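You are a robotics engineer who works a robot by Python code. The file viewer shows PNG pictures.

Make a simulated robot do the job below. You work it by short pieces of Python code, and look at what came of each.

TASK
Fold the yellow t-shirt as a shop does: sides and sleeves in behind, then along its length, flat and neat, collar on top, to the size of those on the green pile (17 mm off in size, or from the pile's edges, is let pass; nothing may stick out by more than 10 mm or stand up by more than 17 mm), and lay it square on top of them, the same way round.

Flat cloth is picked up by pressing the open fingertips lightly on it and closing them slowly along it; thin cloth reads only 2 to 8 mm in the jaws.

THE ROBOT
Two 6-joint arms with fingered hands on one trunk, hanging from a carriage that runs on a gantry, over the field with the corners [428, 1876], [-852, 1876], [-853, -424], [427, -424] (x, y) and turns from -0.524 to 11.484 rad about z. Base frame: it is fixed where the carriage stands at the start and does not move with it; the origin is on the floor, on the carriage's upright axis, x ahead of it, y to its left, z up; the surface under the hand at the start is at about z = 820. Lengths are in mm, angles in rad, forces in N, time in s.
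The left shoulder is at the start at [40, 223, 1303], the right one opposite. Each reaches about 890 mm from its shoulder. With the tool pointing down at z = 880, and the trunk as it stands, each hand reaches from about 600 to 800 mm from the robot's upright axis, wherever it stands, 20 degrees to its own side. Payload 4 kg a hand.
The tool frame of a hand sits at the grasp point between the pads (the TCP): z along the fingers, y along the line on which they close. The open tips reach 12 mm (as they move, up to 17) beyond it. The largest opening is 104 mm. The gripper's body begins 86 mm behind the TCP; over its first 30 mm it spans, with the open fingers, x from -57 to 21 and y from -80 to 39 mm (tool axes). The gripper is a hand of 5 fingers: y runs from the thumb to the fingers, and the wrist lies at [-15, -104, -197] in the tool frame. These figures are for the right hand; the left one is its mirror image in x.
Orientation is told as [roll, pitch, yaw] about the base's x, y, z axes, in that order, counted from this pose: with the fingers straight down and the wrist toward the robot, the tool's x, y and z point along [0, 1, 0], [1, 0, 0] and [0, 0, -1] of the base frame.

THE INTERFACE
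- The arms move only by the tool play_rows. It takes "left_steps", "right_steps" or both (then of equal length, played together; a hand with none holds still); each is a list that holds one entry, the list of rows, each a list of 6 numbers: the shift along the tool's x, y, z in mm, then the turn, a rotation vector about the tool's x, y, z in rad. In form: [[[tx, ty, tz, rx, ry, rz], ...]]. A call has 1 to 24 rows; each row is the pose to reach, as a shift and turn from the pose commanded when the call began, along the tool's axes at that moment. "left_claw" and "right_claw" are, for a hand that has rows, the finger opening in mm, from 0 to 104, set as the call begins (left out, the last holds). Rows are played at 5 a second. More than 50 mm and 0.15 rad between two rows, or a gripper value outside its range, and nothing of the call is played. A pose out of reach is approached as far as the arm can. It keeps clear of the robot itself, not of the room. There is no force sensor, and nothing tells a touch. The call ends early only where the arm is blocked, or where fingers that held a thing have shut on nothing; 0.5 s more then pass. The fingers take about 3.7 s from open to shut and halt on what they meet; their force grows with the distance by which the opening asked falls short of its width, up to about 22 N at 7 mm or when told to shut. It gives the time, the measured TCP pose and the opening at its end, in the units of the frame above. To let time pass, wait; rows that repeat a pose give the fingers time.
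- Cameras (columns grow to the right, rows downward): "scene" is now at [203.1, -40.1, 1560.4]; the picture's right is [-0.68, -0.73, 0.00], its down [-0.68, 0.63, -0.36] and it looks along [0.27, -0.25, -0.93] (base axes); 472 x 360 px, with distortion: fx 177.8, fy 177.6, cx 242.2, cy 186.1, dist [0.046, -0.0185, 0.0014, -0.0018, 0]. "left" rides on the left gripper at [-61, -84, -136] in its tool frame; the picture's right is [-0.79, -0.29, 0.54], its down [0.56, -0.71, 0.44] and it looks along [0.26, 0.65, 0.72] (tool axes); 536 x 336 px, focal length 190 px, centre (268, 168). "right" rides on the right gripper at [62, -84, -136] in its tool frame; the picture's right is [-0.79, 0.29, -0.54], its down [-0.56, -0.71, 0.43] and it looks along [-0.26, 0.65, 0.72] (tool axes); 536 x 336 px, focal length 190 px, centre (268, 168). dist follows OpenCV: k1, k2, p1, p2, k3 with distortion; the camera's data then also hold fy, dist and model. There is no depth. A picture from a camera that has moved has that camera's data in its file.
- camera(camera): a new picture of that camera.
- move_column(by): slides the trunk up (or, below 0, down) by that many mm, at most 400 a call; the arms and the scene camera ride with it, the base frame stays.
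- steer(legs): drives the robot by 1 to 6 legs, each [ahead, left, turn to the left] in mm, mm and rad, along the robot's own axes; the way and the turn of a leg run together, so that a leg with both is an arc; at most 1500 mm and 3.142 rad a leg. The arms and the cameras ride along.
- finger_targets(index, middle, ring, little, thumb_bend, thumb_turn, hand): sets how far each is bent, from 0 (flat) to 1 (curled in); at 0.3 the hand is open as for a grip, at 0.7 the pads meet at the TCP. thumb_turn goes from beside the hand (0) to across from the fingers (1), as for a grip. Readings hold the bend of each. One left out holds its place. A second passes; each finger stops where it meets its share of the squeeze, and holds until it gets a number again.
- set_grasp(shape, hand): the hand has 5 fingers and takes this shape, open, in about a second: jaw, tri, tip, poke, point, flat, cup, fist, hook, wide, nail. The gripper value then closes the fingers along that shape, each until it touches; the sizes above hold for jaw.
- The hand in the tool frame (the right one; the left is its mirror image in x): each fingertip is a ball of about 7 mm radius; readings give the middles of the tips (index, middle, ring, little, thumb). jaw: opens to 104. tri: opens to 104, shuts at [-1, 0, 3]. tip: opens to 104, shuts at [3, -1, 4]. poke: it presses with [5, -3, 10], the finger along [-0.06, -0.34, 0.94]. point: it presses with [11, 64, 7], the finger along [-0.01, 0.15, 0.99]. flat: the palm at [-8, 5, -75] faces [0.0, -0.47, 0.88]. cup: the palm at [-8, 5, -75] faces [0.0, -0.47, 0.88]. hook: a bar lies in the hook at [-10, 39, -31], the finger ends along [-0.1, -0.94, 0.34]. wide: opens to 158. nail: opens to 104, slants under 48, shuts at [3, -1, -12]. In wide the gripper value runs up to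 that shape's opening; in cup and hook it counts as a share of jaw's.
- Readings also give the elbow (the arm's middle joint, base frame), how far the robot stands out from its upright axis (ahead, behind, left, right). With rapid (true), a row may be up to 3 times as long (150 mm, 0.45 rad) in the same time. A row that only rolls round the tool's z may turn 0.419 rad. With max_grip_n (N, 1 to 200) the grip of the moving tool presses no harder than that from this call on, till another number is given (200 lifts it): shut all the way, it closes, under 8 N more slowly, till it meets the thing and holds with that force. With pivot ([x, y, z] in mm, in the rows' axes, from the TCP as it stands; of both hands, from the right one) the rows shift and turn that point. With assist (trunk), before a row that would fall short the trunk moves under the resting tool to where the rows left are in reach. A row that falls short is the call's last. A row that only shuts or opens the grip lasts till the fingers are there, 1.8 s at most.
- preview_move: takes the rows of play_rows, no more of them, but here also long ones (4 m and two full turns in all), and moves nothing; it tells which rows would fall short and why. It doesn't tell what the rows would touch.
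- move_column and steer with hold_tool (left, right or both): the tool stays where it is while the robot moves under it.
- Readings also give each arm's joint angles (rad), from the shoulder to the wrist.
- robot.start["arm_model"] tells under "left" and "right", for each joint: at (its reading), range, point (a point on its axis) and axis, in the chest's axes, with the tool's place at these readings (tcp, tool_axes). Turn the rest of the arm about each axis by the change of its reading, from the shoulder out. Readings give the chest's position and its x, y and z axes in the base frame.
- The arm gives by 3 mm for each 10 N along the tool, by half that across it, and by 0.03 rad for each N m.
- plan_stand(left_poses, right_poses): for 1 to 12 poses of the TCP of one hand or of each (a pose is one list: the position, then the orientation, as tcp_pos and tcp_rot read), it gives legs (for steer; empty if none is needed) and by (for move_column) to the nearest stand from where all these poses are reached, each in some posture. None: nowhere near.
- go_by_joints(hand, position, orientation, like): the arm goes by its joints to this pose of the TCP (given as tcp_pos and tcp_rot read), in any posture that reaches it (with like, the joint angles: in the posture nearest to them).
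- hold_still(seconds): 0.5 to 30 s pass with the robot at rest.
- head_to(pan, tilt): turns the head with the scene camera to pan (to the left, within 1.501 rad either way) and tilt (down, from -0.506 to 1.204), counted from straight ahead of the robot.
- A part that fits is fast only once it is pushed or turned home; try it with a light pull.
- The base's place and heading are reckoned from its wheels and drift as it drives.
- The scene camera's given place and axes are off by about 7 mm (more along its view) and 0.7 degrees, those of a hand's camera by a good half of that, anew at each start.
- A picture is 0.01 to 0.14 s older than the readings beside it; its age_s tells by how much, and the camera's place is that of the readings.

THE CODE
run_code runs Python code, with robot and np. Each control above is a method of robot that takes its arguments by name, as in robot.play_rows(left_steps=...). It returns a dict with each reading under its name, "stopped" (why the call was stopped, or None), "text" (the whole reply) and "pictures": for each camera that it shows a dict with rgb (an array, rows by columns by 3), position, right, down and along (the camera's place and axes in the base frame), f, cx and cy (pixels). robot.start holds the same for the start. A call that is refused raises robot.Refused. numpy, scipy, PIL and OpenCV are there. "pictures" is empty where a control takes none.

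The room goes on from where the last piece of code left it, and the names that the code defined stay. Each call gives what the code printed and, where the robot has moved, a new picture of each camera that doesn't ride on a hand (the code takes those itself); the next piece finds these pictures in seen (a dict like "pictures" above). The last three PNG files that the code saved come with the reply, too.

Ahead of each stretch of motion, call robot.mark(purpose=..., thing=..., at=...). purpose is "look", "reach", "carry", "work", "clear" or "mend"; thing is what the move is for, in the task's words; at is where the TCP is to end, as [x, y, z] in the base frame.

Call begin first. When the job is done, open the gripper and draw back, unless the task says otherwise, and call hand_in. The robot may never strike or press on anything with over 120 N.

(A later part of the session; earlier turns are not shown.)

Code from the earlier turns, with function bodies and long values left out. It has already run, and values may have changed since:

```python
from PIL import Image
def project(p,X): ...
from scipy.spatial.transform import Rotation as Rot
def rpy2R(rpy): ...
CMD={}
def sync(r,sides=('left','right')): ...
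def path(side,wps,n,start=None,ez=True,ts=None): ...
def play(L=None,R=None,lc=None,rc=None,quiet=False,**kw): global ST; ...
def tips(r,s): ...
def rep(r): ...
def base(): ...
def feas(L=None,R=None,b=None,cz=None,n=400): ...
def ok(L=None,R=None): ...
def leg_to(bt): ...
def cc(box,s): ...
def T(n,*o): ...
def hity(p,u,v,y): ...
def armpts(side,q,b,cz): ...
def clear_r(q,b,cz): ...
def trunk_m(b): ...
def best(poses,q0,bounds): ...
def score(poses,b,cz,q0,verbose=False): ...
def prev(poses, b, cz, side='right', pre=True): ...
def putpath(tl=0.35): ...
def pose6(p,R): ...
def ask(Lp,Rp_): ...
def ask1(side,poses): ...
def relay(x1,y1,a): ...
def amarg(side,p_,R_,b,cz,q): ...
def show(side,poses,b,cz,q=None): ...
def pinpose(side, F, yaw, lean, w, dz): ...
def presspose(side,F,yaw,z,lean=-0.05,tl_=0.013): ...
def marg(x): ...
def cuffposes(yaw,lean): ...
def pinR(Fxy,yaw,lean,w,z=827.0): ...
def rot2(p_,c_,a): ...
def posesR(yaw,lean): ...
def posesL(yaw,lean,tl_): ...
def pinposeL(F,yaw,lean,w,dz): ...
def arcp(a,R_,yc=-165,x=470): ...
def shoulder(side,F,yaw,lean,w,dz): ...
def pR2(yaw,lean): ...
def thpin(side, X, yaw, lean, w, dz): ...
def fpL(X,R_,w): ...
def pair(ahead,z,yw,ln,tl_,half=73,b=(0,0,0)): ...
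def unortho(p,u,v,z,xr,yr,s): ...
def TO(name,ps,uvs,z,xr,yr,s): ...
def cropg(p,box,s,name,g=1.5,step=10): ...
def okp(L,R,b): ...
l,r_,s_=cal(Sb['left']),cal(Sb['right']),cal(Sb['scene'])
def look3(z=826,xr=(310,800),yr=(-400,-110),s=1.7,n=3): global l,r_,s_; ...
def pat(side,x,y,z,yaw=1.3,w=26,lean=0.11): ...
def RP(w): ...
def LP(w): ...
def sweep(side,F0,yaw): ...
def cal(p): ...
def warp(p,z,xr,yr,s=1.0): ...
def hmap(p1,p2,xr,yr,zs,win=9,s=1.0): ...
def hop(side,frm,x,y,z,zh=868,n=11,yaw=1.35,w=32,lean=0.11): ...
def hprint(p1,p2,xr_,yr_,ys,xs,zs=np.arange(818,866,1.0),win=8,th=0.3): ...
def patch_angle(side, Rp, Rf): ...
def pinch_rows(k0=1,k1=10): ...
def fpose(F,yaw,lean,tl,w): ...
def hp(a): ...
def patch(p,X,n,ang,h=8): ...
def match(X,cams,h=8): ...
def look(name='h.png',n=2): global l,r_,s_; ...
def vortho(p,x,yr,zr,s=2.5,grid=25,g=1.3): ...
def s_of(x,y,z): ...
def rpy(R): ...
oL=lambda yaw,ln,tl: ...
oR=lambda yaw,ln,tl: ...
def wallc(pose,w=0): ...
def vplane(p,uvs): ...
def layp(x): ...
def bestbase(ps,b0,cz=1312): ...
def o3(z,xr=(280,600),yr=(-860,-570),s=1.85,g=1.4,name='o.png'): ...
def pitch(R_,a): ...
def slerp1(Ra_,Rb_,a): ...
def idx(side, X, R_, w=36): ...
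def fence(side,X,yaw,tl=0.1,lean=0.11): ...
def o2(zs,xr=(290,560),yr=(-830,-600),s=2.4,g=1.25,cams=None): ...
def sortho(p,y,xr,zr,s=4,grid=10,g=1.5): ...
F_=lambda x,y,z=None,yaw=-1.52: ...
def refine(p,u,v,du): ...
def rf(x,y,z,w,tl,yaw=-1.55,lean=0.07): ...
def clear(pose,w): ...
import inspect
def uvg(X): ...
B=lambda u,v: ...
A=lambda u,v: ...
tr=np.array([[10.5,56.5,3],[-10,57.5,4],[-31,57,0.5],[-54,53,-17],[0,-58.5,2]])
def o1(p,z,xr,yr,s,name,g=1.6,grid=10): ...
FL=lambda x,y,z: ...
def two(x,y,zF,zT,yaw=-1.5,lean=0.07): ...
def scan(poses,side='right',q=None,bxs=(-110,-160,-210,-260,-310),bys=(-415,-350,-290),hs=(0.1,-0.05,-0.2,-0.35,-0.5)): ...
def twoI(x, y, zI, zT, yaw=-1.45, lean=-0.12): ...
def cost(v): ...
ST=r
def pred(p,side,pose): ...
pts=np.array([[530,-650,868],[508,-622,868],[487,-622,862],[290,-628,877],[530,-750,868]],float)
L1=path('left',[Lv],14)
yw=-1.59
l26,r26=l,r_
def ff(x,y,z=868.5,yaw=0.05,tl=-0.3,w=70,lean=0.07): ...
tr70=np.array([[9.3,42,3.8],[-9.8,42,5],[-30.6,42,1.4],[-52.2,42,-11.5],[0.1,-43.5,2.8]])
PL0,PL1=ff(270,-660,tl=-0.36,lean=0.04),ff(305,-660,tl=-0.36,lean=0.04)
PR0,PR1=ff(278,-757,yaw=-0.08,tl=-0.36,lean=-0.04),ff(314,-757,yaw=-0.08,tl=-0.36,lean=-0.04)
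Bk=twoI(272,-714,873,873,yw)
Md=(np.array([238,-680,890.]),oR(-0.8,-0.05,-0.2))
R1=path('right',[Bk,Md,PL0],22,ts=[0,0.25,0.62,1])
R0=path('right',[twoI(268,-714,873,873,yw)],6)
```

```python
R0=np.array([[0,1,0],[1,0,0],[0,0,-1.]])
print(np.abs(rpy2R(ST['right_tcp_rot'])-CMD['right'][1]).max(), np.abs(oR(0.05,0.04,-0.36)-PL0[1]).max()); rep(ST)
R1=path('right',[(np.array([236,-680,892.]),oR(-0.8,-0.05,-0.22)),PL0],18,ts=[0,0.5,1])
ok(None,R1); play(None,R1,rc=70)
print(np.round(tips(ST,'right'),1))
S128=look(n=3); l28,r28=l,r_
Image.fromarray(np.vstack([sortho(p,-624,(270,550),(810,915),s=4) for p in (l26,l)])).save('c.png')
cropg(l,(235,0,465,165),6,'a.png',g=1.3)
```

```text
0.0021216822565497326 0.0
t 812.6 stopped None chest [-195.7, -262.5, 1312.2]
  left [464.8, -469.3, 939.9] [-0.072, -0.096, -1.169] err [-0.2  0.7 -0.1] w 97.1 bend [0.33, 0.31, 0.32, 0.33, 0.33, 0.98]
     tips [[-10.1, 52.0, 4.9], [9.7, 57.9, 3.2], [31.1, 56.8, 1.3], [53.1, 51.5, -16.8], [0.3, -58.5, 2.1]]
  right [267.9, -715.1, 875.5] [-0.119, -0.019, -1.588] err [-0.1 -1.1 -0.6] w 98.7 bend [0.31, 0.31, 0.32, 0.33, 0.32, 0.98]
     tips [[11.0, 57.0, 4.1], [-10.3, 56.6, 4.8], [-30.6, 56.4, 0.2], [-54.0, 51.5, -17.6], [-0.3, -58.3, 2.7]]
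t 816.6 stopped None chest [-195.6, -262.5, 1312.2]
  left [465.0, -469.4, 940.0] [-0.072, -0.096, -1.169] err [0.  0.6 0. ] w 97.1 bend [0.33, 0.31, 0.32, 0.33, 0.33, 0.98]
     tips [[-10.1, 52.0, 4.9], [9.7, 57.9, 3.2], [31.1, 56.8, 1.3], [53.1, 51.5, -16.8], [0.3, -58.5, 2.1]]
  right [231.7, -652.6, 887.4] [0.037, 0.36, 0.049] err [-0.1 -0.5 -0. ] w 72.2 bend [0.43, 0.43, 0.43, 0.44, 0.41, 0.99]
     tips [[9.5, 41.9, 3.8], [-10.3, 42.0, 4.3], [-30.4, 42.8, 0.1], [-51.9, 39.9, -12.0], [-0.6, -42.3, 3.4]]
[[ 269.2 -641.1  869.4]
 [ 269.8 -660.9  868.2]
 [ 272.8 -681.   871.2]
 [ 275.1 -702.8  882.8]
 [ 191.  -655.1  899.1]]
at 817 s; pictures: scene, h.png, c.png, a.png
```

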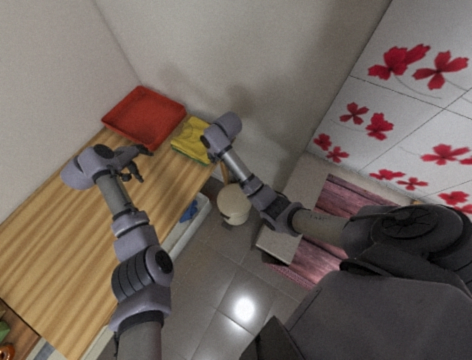

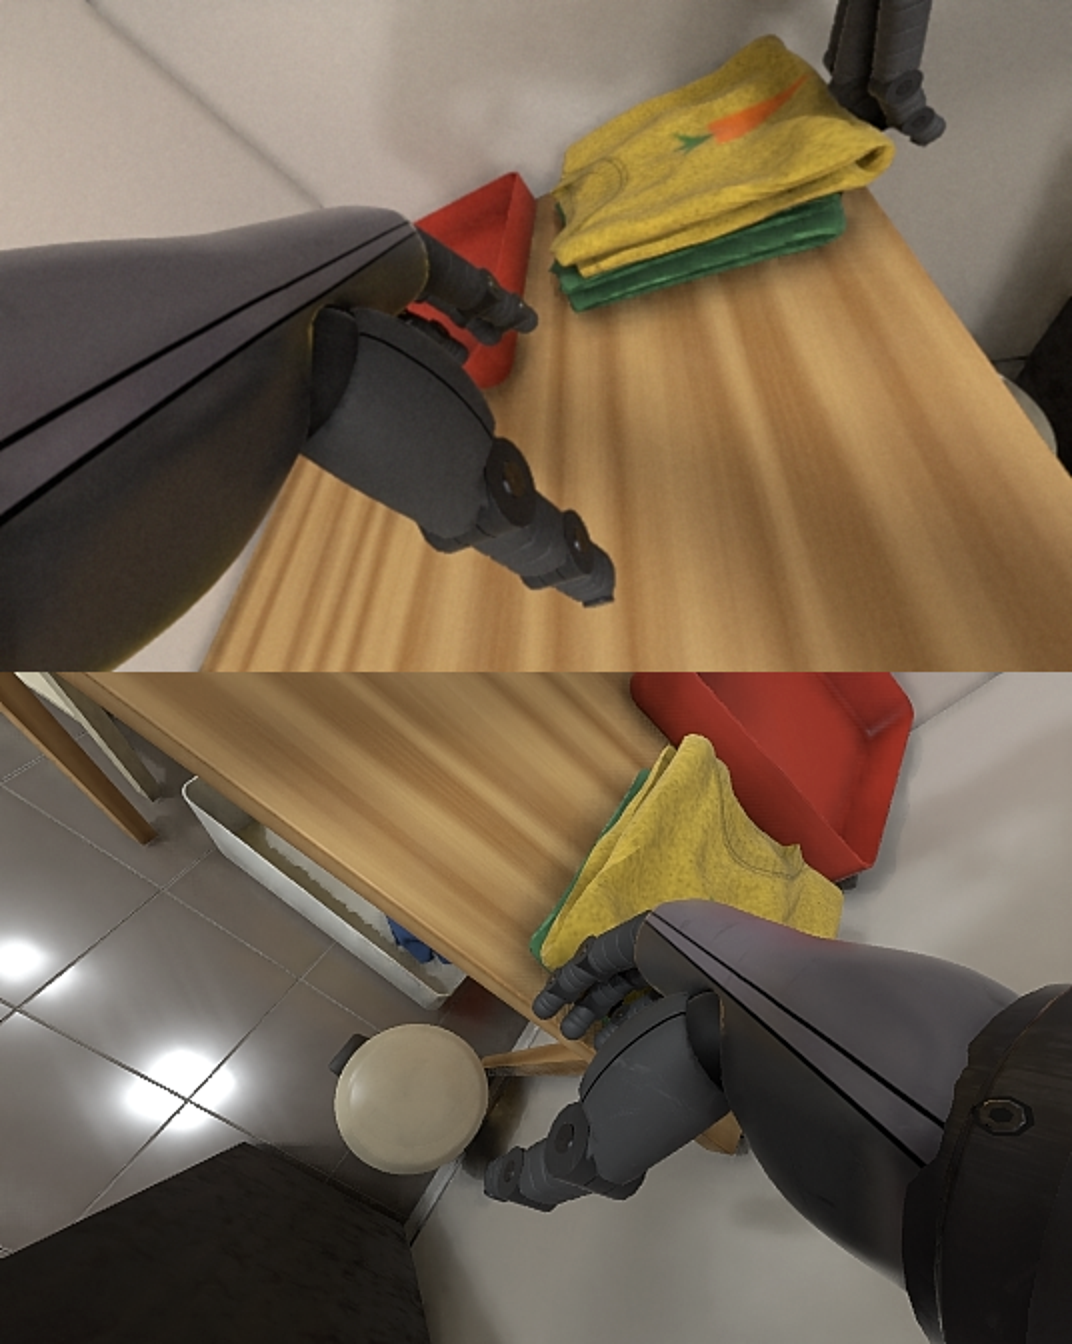

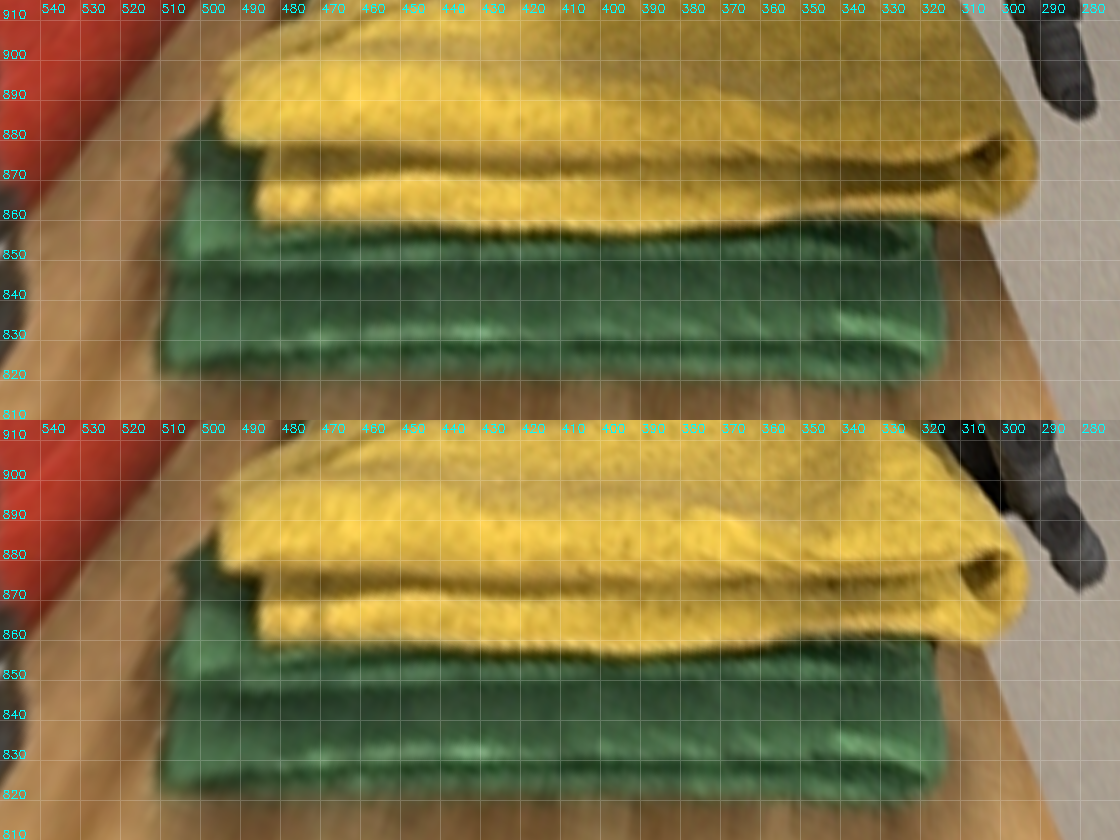

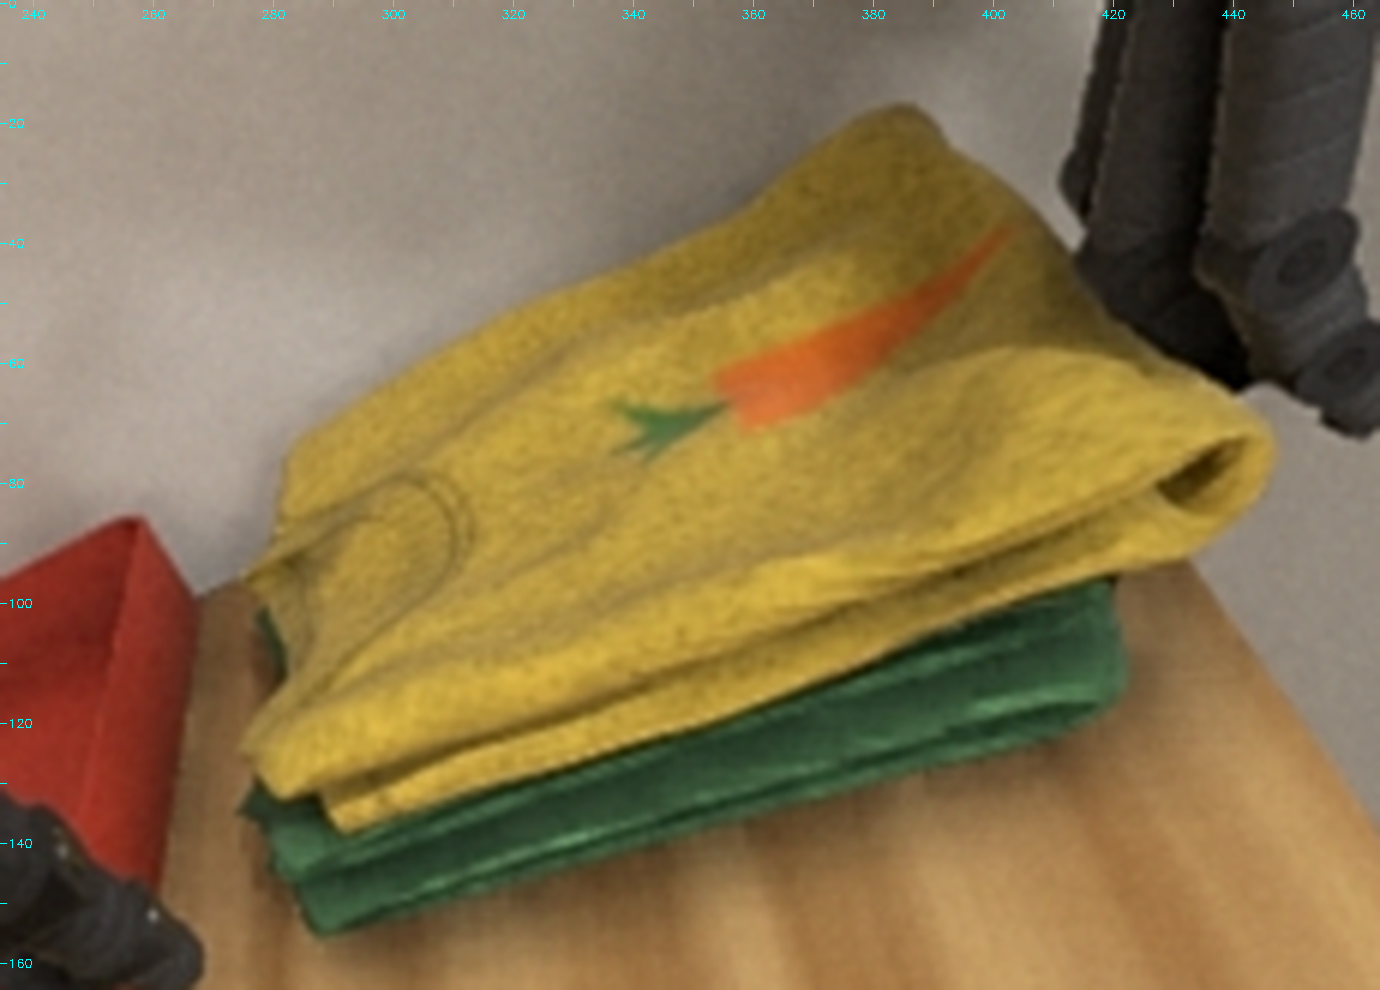

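```python
fl=lambda x,z,y=-660: ff(x,y,z,tl=-0.36,lean=0.04)
R2=path('right',[fl(279,862),fl(292,867),fl(302,869.5)],14)
ok(None,R2)
robot.mark(purpose='work',thing="yellow t-shirt's fold",at=[float(v) for v in np.round(R2[-1][0])])
play(None,R2)
print(np.round(tips(ST,'right'),1))
S129=look(n=3)
Image.fromarray(np.vstack([sortho(p,-624,(270,550),(810,915),s=4) for p in (l28,l)])).save('c.png')
cropg(l,(235,0,465,165),6,'a.png',g=1.3)
```

```text
t 819.9 stopped None chest [-195.6, -262.5, 1312.2]
  left [464.9, -469.3, 939.9] [-0.072, -0.096, -1.169] err [-0.1  0.7 -0.1] w 97.1 bend [0.33, 0.31, 0.32, 0.33, 0.33, 0.98]
     tips [[-10.1, 52.0, 4.9], [9.7, 57.9, 3.2], [31.1, 56.8, 1.3], [53.1, 51.5, -16.8], [0.3, -58.5, 2.1]]
  right [263.9, -653.0, 888.1] [0.037, 0.36, 0.047] err [ 0.1 -0.9 -0.3] w 72.5 bend [0.43, 0.43, 0.43, 0.44, 0.41, 0.99]
     tips [[9.5, 41.9, 3.8], [-10.3, 42.0, 4.3], [-29.8, 41.9, 0.5], [-51.9, 39.9, -12.0], [-0.6, -42.3, 3.4]]
[[ 301.4 -641.6  870.1]
 [ 302.  -661.4  868.9]
 [ 303.9 -680.9  871.8]
 [ 307.2 -703.3  883.5]
 [ 223.2 -655.4  899.8]]
at 820 s; pictures: scene, h.png, c.png, a.png
```

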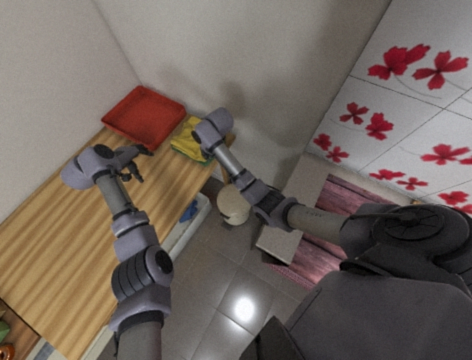

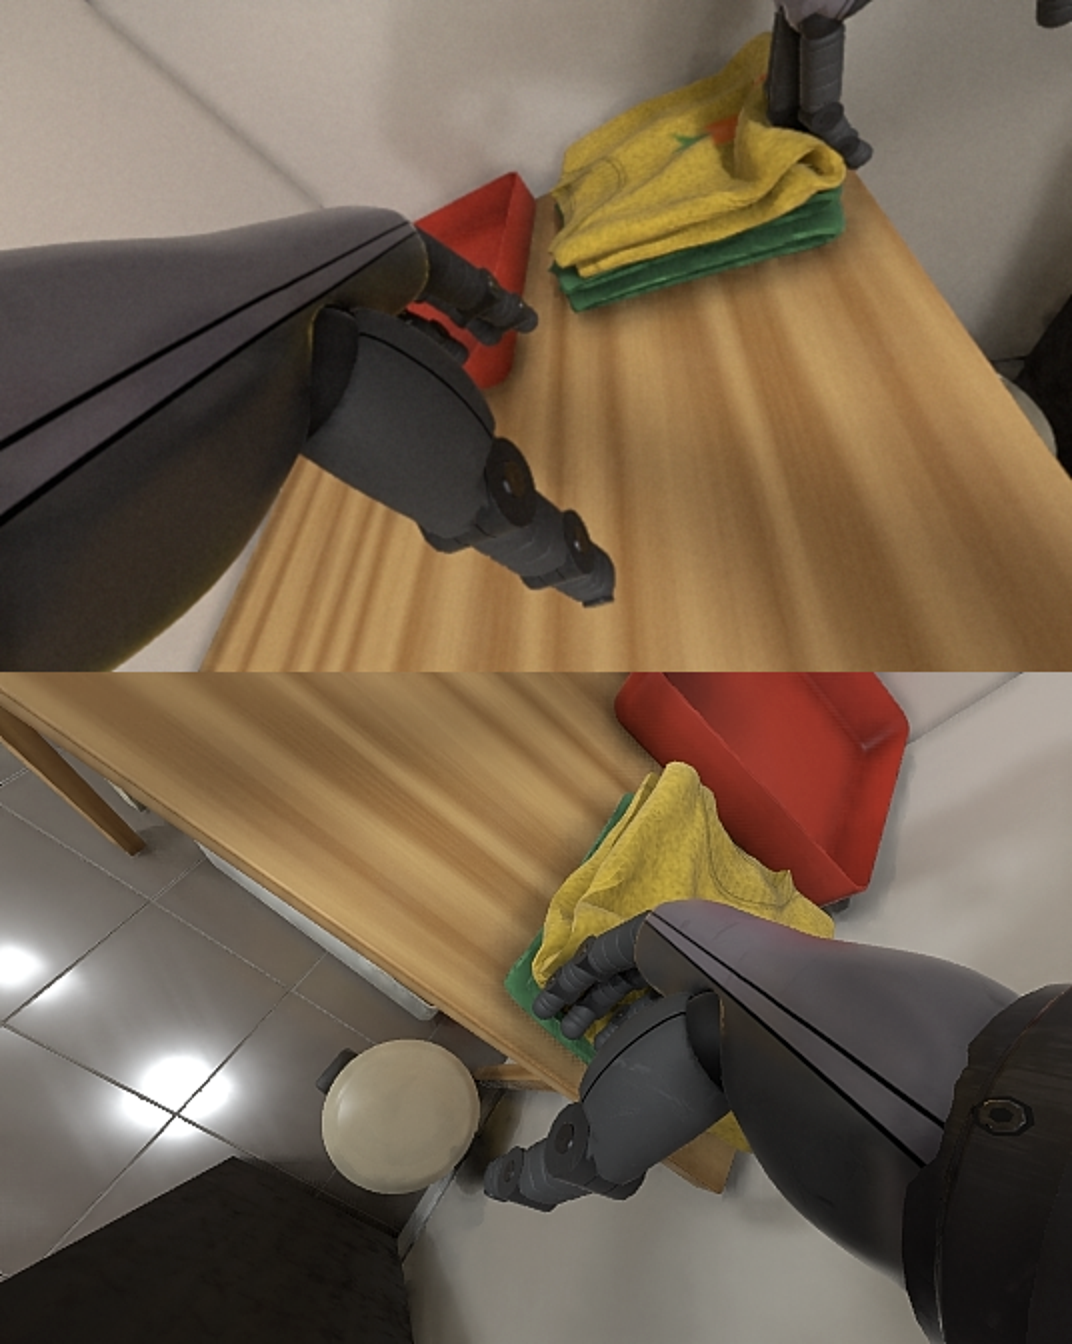

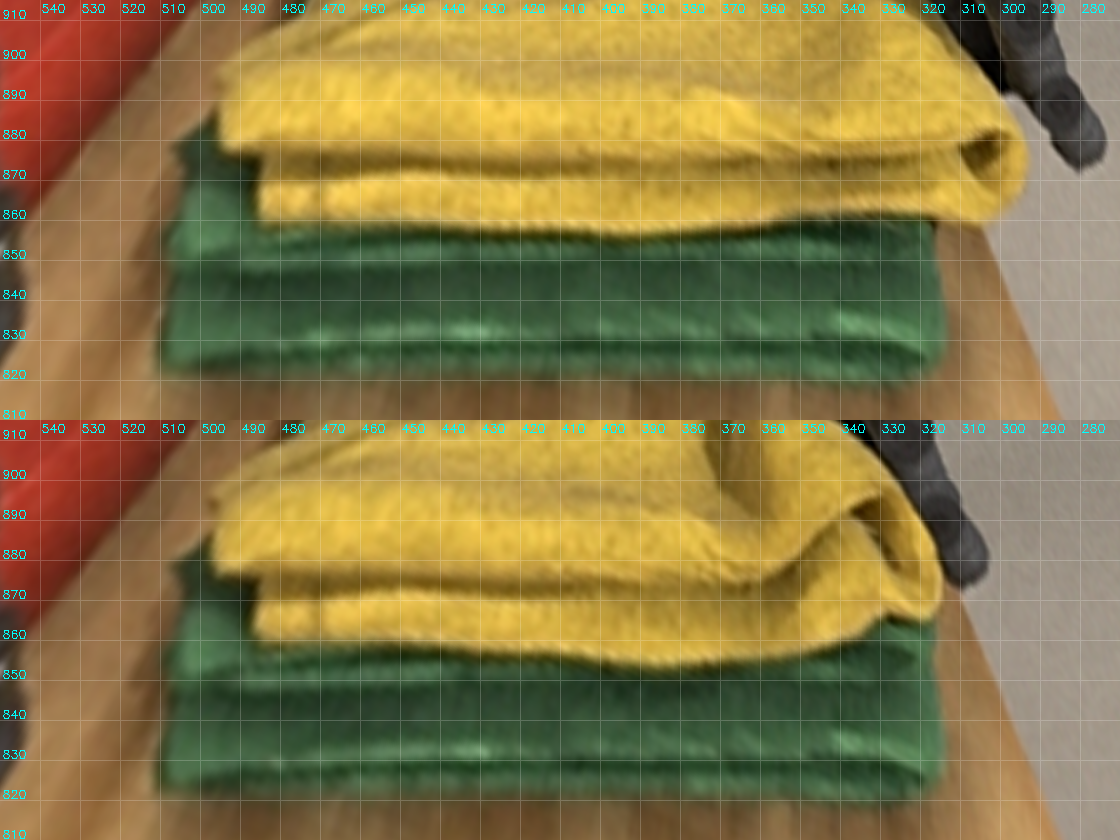

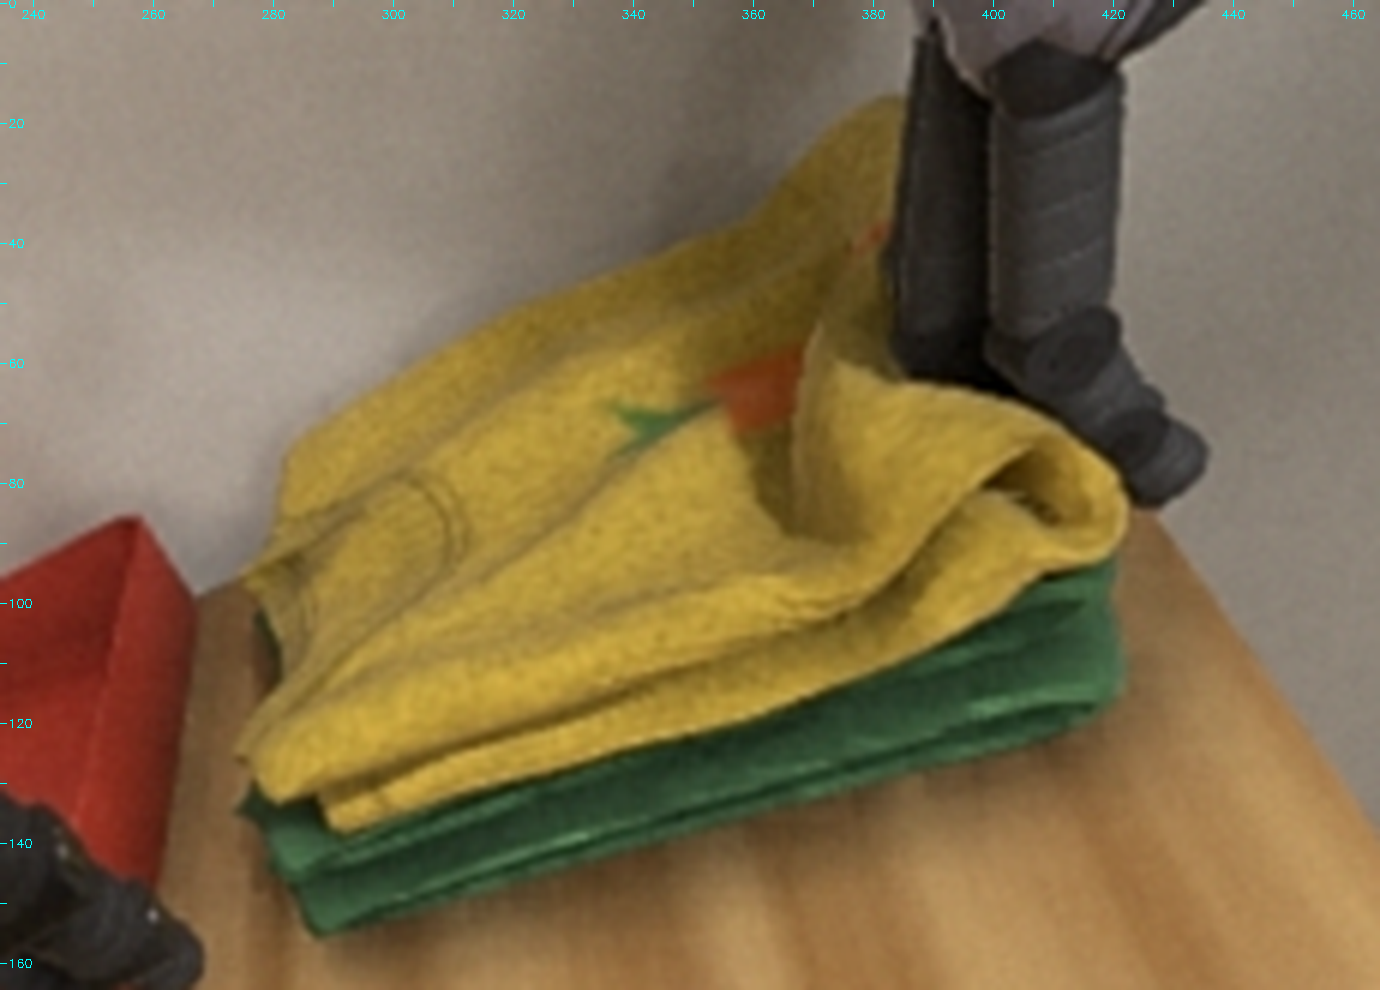

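```python
R2=path('right',[fl(280,869),fl(268,885),ff(285,-680,950,tl=-0.3,lean=0.04)],14,ts=[0,0.4,0.6,1])
ok(None,R2)
robot.mark(purpose='clear',thing="yellow t-shirt's fold",at=[float(v) for v in np.round(R2[-1][0])])
play(None,R2)
S130=look(n=3); l30,r30=l,r_
Image.fromarray(np.vstack([sortho(p,-624,(270,550),(810,915),s=4) for p in (l28,l)])).save('c.png')
cropg(l,(235,0,465,165),6,'a.png',g=1.3)
```

```text
t 823.2 stopped None chest [-195.6, -262.5, 1312.2]
  left [464.9, -469.4, 939.9] [-0.072, -0.096, -1.169] err [-0.1  0.6 -0.1] w 97.1 bend [0.33, 0.31, 0.32, 0.33, 0.33, 0.98]
     tips [[-10.1, 52.0, 4.9], [9.7, 57.9, 3.2], [31.1, 56.8, 1.3], [53.1, 51.5, -16.8], [0.3, -58.5, 2.1]]
  right [245.3, -672.9, 966.5] [0.037, 0.304, 0.047] err [-0.4 -0.8 -0.1] w 72.5 bend [0.43, 0.43, 0.43, 0.44, 0.41, 0.99]
     tips [[9.5, 41.9, 3.8], [-10.3, 42.0, 4.3], [-29.8, 41.9, 0.5], [-51.9, 39.9, -12.0], [-0.6, -42.3, 3.4]]
at 823 s; pictures: scene, h.png, c.png, a.png
```

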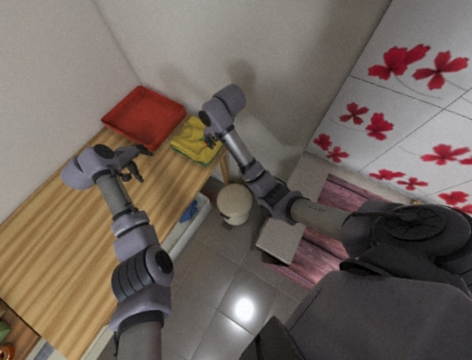

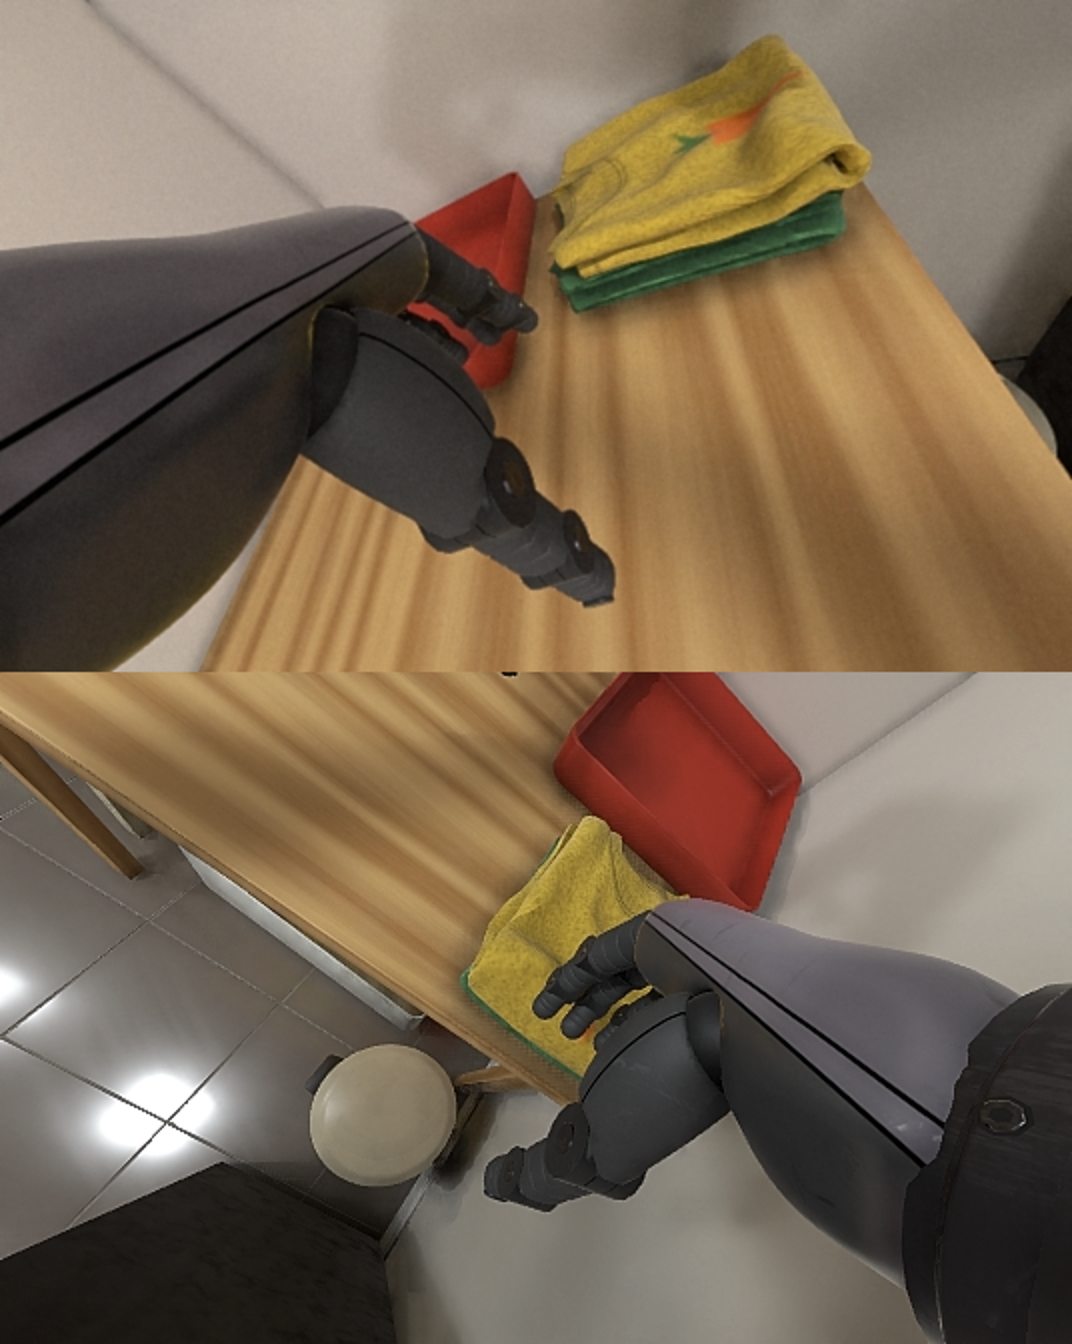

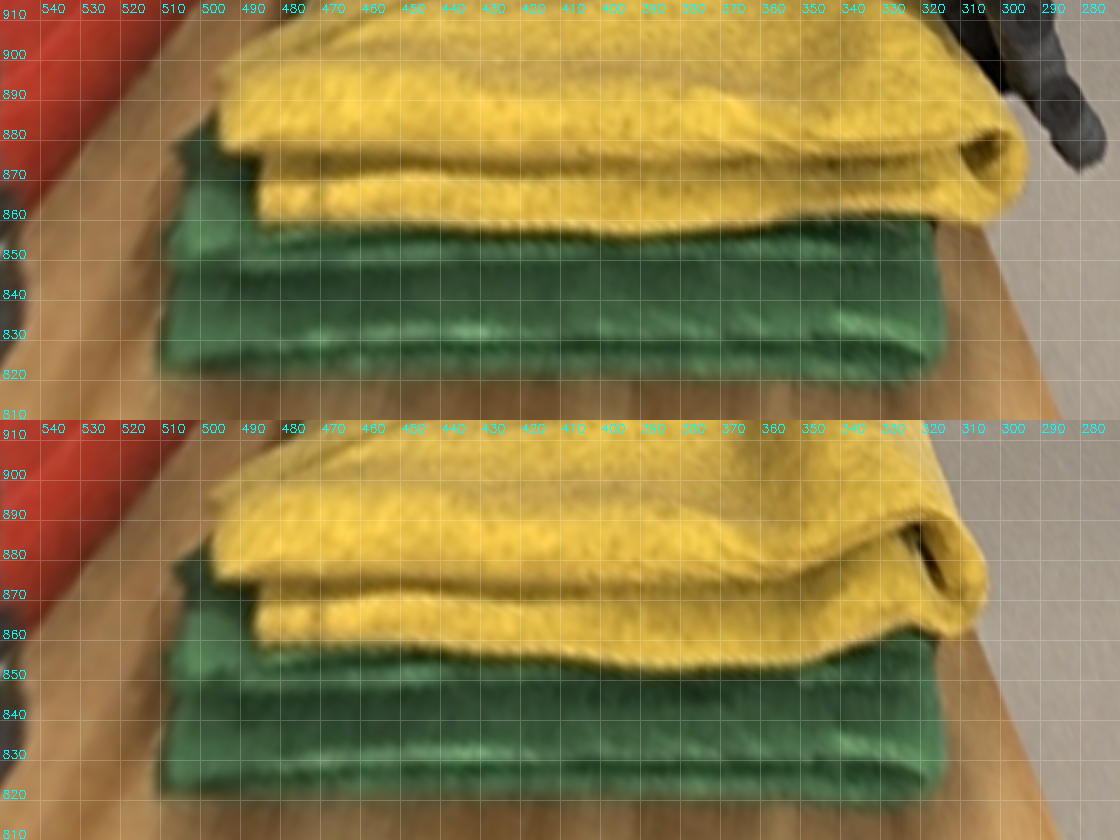

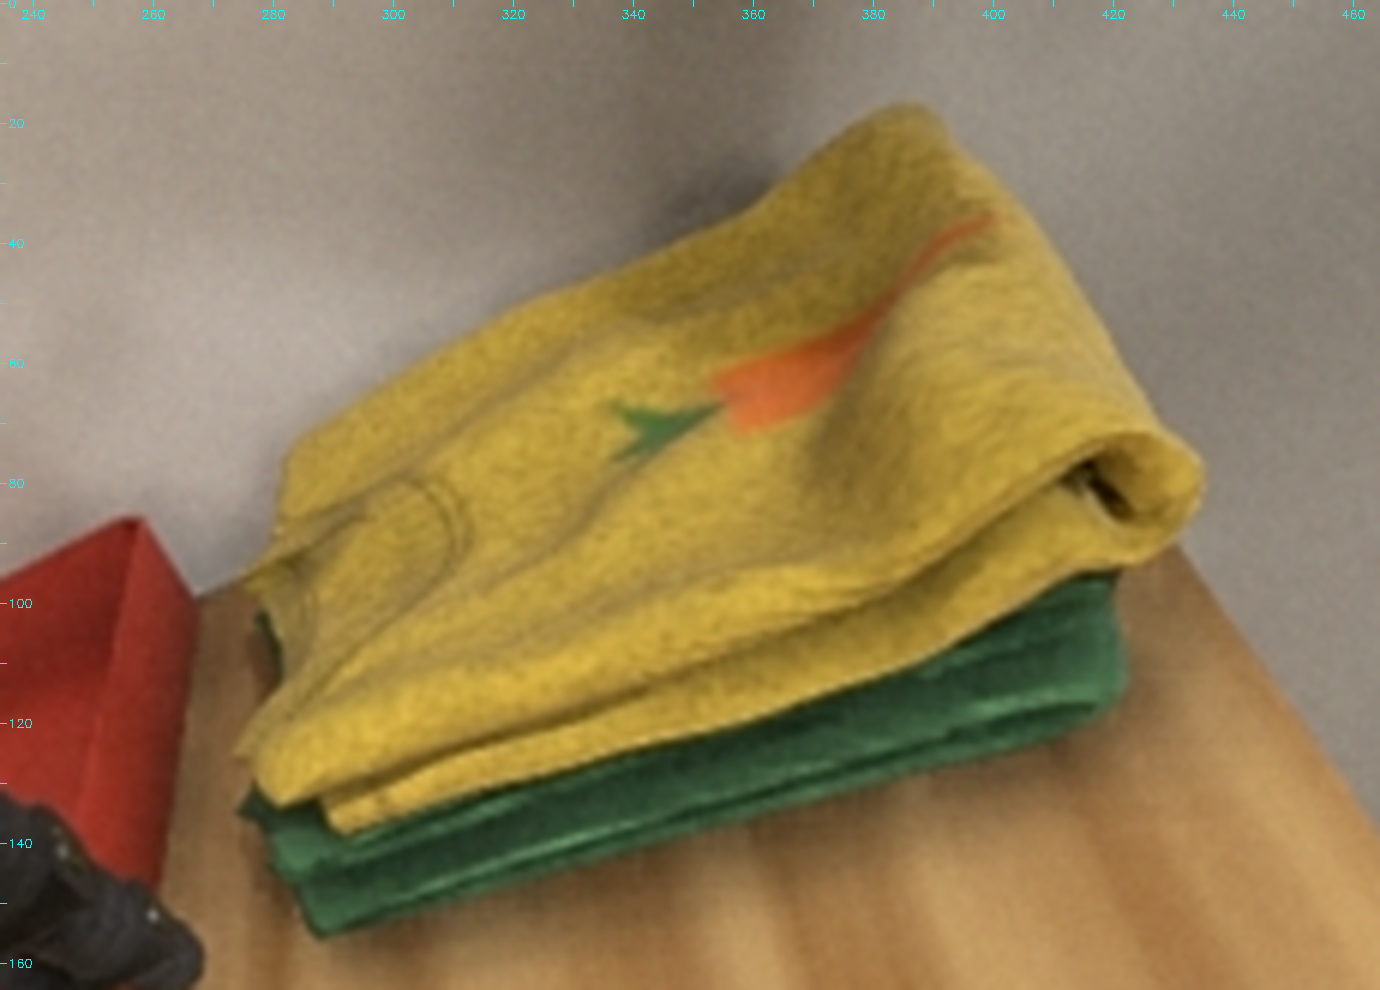

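```python
import types
fs=[(k,v) for k,v in globals().items() if isinstance(v,types.FunctionType)]
print([k for k,v in fs])
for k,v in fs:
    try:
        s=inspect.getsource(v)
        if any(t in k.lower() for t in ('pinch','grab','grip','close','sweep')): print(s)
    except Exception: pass
import linecache
# earlier pieces that closed on cloth
hits=[]
for i in range(250,425):
    L_=linecache.getlines('code%d'%i)
    if L_ and any(('lc=0' in x or 'rc=0' in x or 'finger_targets' in x) for x in L_): hits.append(i)
print(hits)
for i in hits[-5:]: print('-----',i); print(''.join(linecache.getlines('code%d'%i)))
```

```text
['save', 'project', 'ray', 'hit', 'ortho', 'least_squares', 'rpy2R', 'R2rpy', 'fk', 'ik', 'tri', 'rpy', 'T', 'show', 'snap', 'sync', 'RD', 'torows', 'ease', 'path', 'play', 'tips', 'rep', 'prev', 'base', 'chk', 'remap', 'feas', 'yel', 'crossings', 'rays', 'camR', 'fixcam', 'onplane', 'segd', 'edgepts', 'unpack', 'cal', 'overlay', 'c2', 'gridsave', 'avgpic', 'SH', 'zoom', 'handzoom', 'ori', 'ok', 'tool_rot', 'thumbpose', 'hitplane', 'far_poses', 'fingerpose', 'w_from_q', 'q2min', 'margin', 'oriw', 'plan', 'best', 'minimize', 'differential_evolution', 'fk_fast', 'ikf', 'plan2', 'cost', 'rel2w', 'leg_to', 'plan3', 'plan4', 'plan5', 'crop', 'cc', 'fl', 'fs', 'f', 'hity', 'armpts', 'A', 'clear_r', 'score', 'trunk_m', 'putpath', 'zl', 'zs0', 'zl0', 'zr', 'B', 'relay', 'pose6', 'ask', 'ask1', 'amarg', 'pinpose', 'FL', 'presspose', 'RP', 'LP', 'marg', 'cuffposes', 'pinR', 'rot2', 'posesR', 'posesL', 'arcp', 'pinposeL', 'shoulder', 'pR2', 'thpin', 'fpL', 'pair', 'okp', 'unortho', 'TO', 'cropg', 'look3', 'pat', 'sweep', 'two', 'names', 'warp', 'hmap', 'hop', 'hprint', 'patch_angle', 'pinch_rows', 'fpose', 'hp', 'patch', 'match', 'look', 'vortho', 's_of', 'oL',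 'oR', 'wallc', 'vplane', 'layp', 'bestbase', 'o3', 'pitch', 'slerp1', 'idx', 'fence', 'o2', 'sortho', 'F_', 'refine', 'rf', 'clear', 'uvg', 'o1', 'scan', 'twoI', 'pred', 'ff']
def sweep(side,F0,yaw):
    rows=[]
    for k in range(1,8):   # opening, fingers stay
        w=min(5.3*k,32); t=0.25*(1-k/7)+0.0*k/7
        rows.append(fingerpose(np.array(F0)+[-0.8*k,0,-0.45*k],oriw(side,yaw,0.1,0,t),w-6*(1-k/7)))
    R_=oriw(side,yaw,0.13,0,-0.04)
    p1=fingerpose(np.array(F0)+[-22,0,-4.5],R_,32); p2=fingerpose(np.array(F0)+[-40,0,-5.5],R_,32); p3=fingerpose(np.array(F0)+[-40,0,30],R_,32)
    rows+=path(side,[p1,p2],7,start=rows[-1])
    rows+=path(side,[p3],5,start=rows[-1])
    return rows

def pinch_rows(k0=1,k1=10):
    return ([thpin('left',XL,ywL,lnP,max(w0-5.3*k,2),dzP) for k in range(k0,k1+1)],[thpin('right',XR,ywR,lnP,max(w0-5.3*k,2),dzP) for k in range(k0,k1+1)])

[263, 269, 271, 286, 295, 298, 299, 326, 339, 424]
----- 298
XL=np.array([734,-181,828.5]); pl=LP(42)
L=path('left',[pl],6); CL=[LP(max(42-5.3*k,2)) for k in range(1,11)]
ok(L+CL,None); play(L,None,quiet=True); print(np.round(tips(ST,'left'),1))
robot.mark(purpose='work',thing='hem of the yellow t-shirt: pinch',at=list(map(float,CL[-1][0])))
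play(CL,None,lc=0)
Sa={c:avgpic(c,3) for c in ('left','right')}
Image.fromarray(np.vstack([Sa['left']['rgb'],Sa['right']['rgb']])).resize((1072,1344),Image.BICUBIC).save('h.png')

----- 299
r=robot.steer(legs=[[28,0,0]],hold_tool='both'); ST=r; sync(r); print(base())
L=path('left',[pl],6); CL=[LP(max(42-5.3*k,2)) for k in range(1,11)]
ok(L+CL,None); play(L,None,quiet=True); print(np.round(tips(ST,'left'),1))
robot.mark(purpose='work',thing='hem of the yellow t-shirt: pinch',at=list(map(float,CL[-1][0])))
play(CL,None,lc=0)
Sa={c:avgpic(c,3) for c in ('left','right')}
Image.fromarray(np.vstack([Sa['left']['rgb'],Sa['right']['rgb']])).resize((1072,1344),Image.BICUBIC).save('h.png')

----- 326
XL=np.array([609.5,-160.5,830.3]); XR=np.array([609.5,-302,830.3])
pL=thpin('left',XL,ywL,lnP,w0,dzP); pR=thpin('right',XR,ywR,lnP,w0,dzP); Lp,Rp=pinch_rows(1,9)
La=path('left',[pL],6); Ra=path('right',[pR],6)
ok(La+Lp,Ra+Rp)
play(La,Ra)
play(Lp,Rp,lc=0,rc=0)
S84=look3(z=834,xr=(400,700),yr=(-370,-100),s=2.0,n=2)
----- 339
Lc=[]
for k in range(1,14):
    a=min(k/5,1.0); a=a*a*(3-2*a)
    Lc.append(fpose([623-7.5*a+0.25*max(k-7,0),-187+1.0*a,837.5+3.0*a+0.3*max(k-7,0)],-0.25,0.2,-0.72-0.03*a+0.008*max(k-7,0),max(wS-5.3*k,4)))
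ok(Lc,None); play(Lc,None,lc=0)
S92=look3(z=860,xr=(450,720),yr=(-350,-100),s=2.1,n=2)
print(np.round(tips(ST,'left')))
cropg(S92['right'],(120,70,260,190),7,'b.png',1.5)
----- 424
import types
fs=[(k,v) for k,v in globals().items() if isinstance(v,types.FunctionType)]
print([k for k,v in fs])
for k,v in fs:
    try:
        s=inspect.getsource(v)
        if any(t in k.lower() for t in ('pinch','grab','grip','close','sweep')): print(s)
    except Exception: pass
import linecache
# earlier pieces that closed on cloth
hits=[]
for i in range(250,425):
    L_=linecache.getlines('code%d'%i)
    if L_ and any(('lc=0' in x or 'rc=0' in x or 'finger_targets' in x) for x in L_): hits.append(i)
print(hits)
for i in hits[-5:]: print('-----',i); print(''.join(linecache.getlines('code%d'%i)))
at 823 s; pictures: none, as the robot has not moved
```

```python
XT=np.array([464,-708,872.5]); ywC,lnC,dzC=-0.08,0.07,5.5
PC=[thpin('right',XT,ywC,lnC,w,dzC) for w in (40,20,4)]
PC.append((PC[-1][0]+[24,2,2],PC[-1][1]))
trw=lambda w: np.array([[8.3,w/2+6.6,4],[-10,w/2+7.2,4.5],[-29,w/2+7.5,0.5],[-50,w/2+7,-12],[0,-(w/2+7.5),2.9]])
for P,w in zip(PC,(40,20,4,4)): print(np.round(P[0]+trw(w)@P[1].T,1).tolist())
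Lv2=(np.array([480,-490,935.]),oL(-1.25,0.07,0.1))
bb,m=bestbase([(Lv2,P) for P in PC],(-130,-360,-0.2)); print(bb,m)
show('right',PC,bb,1312,np.array(ST['right_joint angles'])); show('left',[Lv2],bb,1312,np.array(ST['left_joint angles']))
print(okp([Lv2]*4,PC,bb)[:300])
```

```text
[[518.4, -704.0, 867.5], [517.4, -722.2, 865.7], [516.3, -741.4, 868.3], [515.0, -763.2, 879.3], [464.0, -708.0, 872.5]]
[[498.3, -702.4, 867.5], [497.2, -720.6, 865.6], [496.3, -739.8, 868.2], [495.5, -761.6, 879.2], [464.0, -708.0, 872.5]]
[[482.0, -701.1, 867.5], [480.7, -719.2, 865.6], [480.1, -738.5, 868.1], [480.6, -760.4, 878.9], [464.0, -708.0, 872.5]]
[[506.0, -699.1, 869.5], [504.7, -717.2, 867.6], [504.1, -736.5, 870.1], [504.6, -758.4, 880.9], [488.0, -706.0, 874.5]]
(-153, -415, np.float64(-0.157)) 34.6
r [ 492. -710.  873.] [ 0.7  -0.11  0.    1.   -0.01 -1.14 -0.  ] m 36 lim 6 elb [  98. -642. 1070.] wr [ 402. -732. 1077.]
r [ 482. -710.  873.] [ 0.7  -0.11  0.    1.01 -0.02 -1.2   0.  ] m 36 lim 6 elb [  99. -642. 1071.] wr [ 402. -732. 1081.]
r [ 474. -709.  873.] [ 0.78 -0.11  0.    0.9  -0.02 -1.29  0.02] m 35 lim 6 elb [ 115. -646. 1089.] wr [ 420. -733. 1089.]
r [ 498. -707.  875.] [ 0.89 -0.11  0.    0.68 -0.01 -1.19  0.03] m 35 lim 1 elb [ 140. -649. 1121.] wr [ 444. -731. 1091.]
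l [ 480. -490.  935.] [ 0.74 -0.25  0.    1.13  0.45 -1.48 -0.89] m 35 lim 0 elb [ 153. -324. 1087.] wr [ 468. -364. 1119.]
OK
at 823 s; pictures: scene
```

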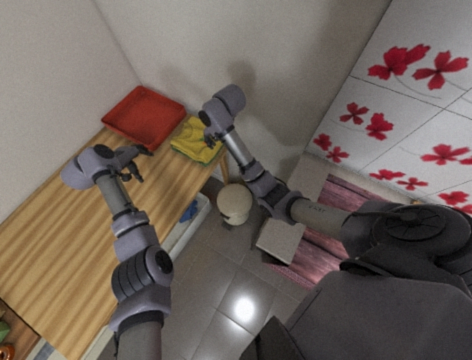

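```python
ywC,lnC,dzC=-0.08,0.04,4.6
PC=[thpin('right',XT,ywC,lnC,w,dzC) for w in (40,20,4)]; PC.append((PC[-1][0]+[24,2,2],PC[-1][1]))
b0=base(); qR=np.array(ST['right_joint angles']); qL=np.array(ST['left_joint angles'])
def ride(P,b0,b1):
    M=Rot.from_euler('z',b1[2]-b0[2]).as_matrix()
    return (M@(P[0]-[b0[0],b0[1],0])+[b1[0],b1[1],0],M@P[1])
for bt in [(-140,-340,-0.17),(-135,-350,-0.15),(-130,-330,-0.2),(-140,-370,-0.1)]:
    print(bt); Pr=ride(CMD['right'],b0,bt); Pl=ride(CMD['left'],b0,bt)
    print(' margins R',[round(amarg('right',*P,bt,1312,qR)[0]) for P in [Pr]+PC],'L',[round(amarg('left',*P,bt,1312,qL)[0]) for P in (Pl,Lv2)],np.round(Pr[0]),np.round(Pl[0]))
```

```text
(-140, -340, -0.17)
 margins R [21, 40, 40, 39, 41] L [22, -11] [ 351. -691.  967.] [ 543. -463.  940.]
(-135, -350, -0.15)
 margins R [32, 40, 41, 40, 42] L [22, -17] [ 363. -692.  967.] [ 550. -459.  940.]
(-130, -330, -0.2)
 margins R [21, 39, 39, 39, 41] L [22, -17] [ 350. -696.  967.] [ 549. -473.  940.]
(-140, -370, -0.1)
 margins R [32, 42, 42, 41, 43] L [22, -17] [ 374. -686.  967.] [ 550. -445.  940.]
at 823 s; pictures: none, as the robot has not moved
```

```python
for bt in [(-140,-370,-0.1),(-150,-380,-0.13),(-160,-385,-0.14)]:
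    Pr=ride(CMD['right'],b0,bt); Pl=ride(CMD['left'],b0,bt)
    print(bt,[round(amarg('right',*P,bt,1312,qR)[0]) for P in [Pr]+PC],np.round(Pl[0]),np.round(project(pred(l,'left',Pl),pts)).tolist())
```

```text
(-140, -370, -0.1) [32, 42, 42, 41, 43] [ 550. -445.  940.] [[338.0, 99.0], [353.0, 108.0], [371.0, 107.0], [681.0, 16.0], [343.0, 61.0]]
(-150, -380, -0.13) [21, 42, 42, 41, 43] [ 537. -476.  940.] [[324.0, 116.0], [338.0, 126.0], [356.0, 126.0], [656.0, 44.0], [329.0, 76.0]]
(-160, -385, -0.14) [15, 42, 42, 41, 40] [ 526. -487.  940.] [[315.0, 123.0], [328.0, 134.0], [346.0, 134.0], [632.0, 59.0], [321.0, 82.0]]
at 823 s; pictures: none, as the robot has not moved
```

```python
bt=(-148,-378,-0.12)
robot.mark(purpose='reach',thing="yellow t-shirt's collar end",at=[float(v) for v in np.round(PC[0][0])])
r=robot.steer(legs=[leg_to(bt)]); ST=r; sync(r); print(base())
Lv3=(np.array([500,-468,930.]),oL(-1.27,0.07,0.1))
print(np.round(project(pred(cal(robot.camera(camera='left')['pictures']['left']),'left',Lv3),pts)).tolist())
Pa=(PC[0][0]+[0,0,35],PC[0][1])
R1=path('right',[Pa],13); L1=path('left',[Lv3],13)
ok(L1,R1); play(L1,R1,rc=40)
print(np.round(tips(ST,'right'),1))
S131=look(n=3); l31,r31=l,r_
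o2((870,868,870),xr=(270,570),yr=(-840,-590),s=2.2)
```

```text
(-147.3, -381.1, -0.125)
Traceback (most recent call last):
  File "code429", line 5, in <module>
    print(np.round(project(pred(cal(robot.camera(camera='left')['pictures']['left']),'left',Lv3),pts)).tolist())
                                ~~~^^^^^^^^^^^^^^^^^^^^^^^^^^^^^^^^^^^^^^^^^^^^^^^^^
  File "code316", line 7, in cal
    def cal(p): return fixcam(p,ECAL[CI[p['cam']]])
                                        ~^^^^^^^
KeyError: 'cam'
at 825 s; pictures: scene
```

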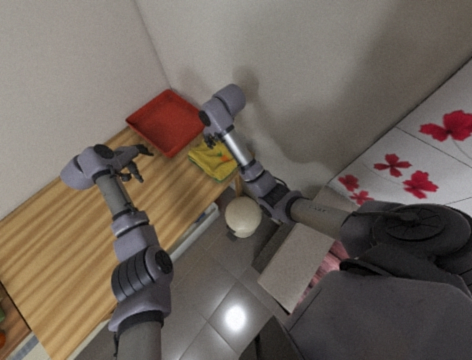

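```python
S131a=look(n=3); l31a,r31a=l,r_
print(np.round(project(pred(l,'left',Lv3),pts)).tolist())
cropg(l,(290,40,440,160),8,'b.png',g=1.3)
Pa=(PC[0][0]+[0,0,35],PC[0][1])
R1=path('right',[Pa],13); L1=path('left',[Lv3],13)
ok(L1,R1); play(L1,R1,rc=40)
print(np.round(tips(ST,'right'),1))
S131=look(n=3); l31,r31=l,r_
o2((870,868,870),xr=(270,570),yr=(-840,-590),s=2.2)
```

```text
[[272.0, 127.0], [285.0, 133.0], [299.0, 130.0], [463.0, 44.0], [272.0, 94.0]]
t 828.3 stopped None chest [-148.0, -380.3, 1312.2]
  left [500.1, -467.6, 930.3] [-0.068, -0.101, -1.271] err [0.1 0.4 0.3] w 97.1 bend [0.33, 0.31, 0.32, 0.33, 0.33, 0.98]
     tips [[-10.1, 52.0, 4.9], [9.7, 57.9, 3.2], [31.1, 56.8, 1.3], [53.1, 51.5, -16.8], [0.3, -58.5, 2.1]]
  right [490.7, -709.8, 908.7] [0.038, 0.068, -0.082] err [-0.8  0.5  0.1] w 39.8 bend [0.55, 0.54, 0.54, 0.54, 0.55, 1.0]
     tips [[8.2, 27.5, 3.5], [-9.7, 26.6, 4.2], [-28.0, 27.2, -0.3], [-49.0, 27.6, -12.1], [-0.5, -28.0, 3.0]]
[[ 518.5 -703.7  903.7]
 [ 516.1 -721.4  902.3]
 [ 515.4 -739.9  906.1]
 [ 514.8 -761.4  917. ]
 [ 462.6 -707.9  907.6]]
cams [ 428. -396. 1049.] [ 417. -645. 1053.] [  40. -451. 1563.]
at 828 s; pictures: scene, h.png, _t.png, o.png
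```

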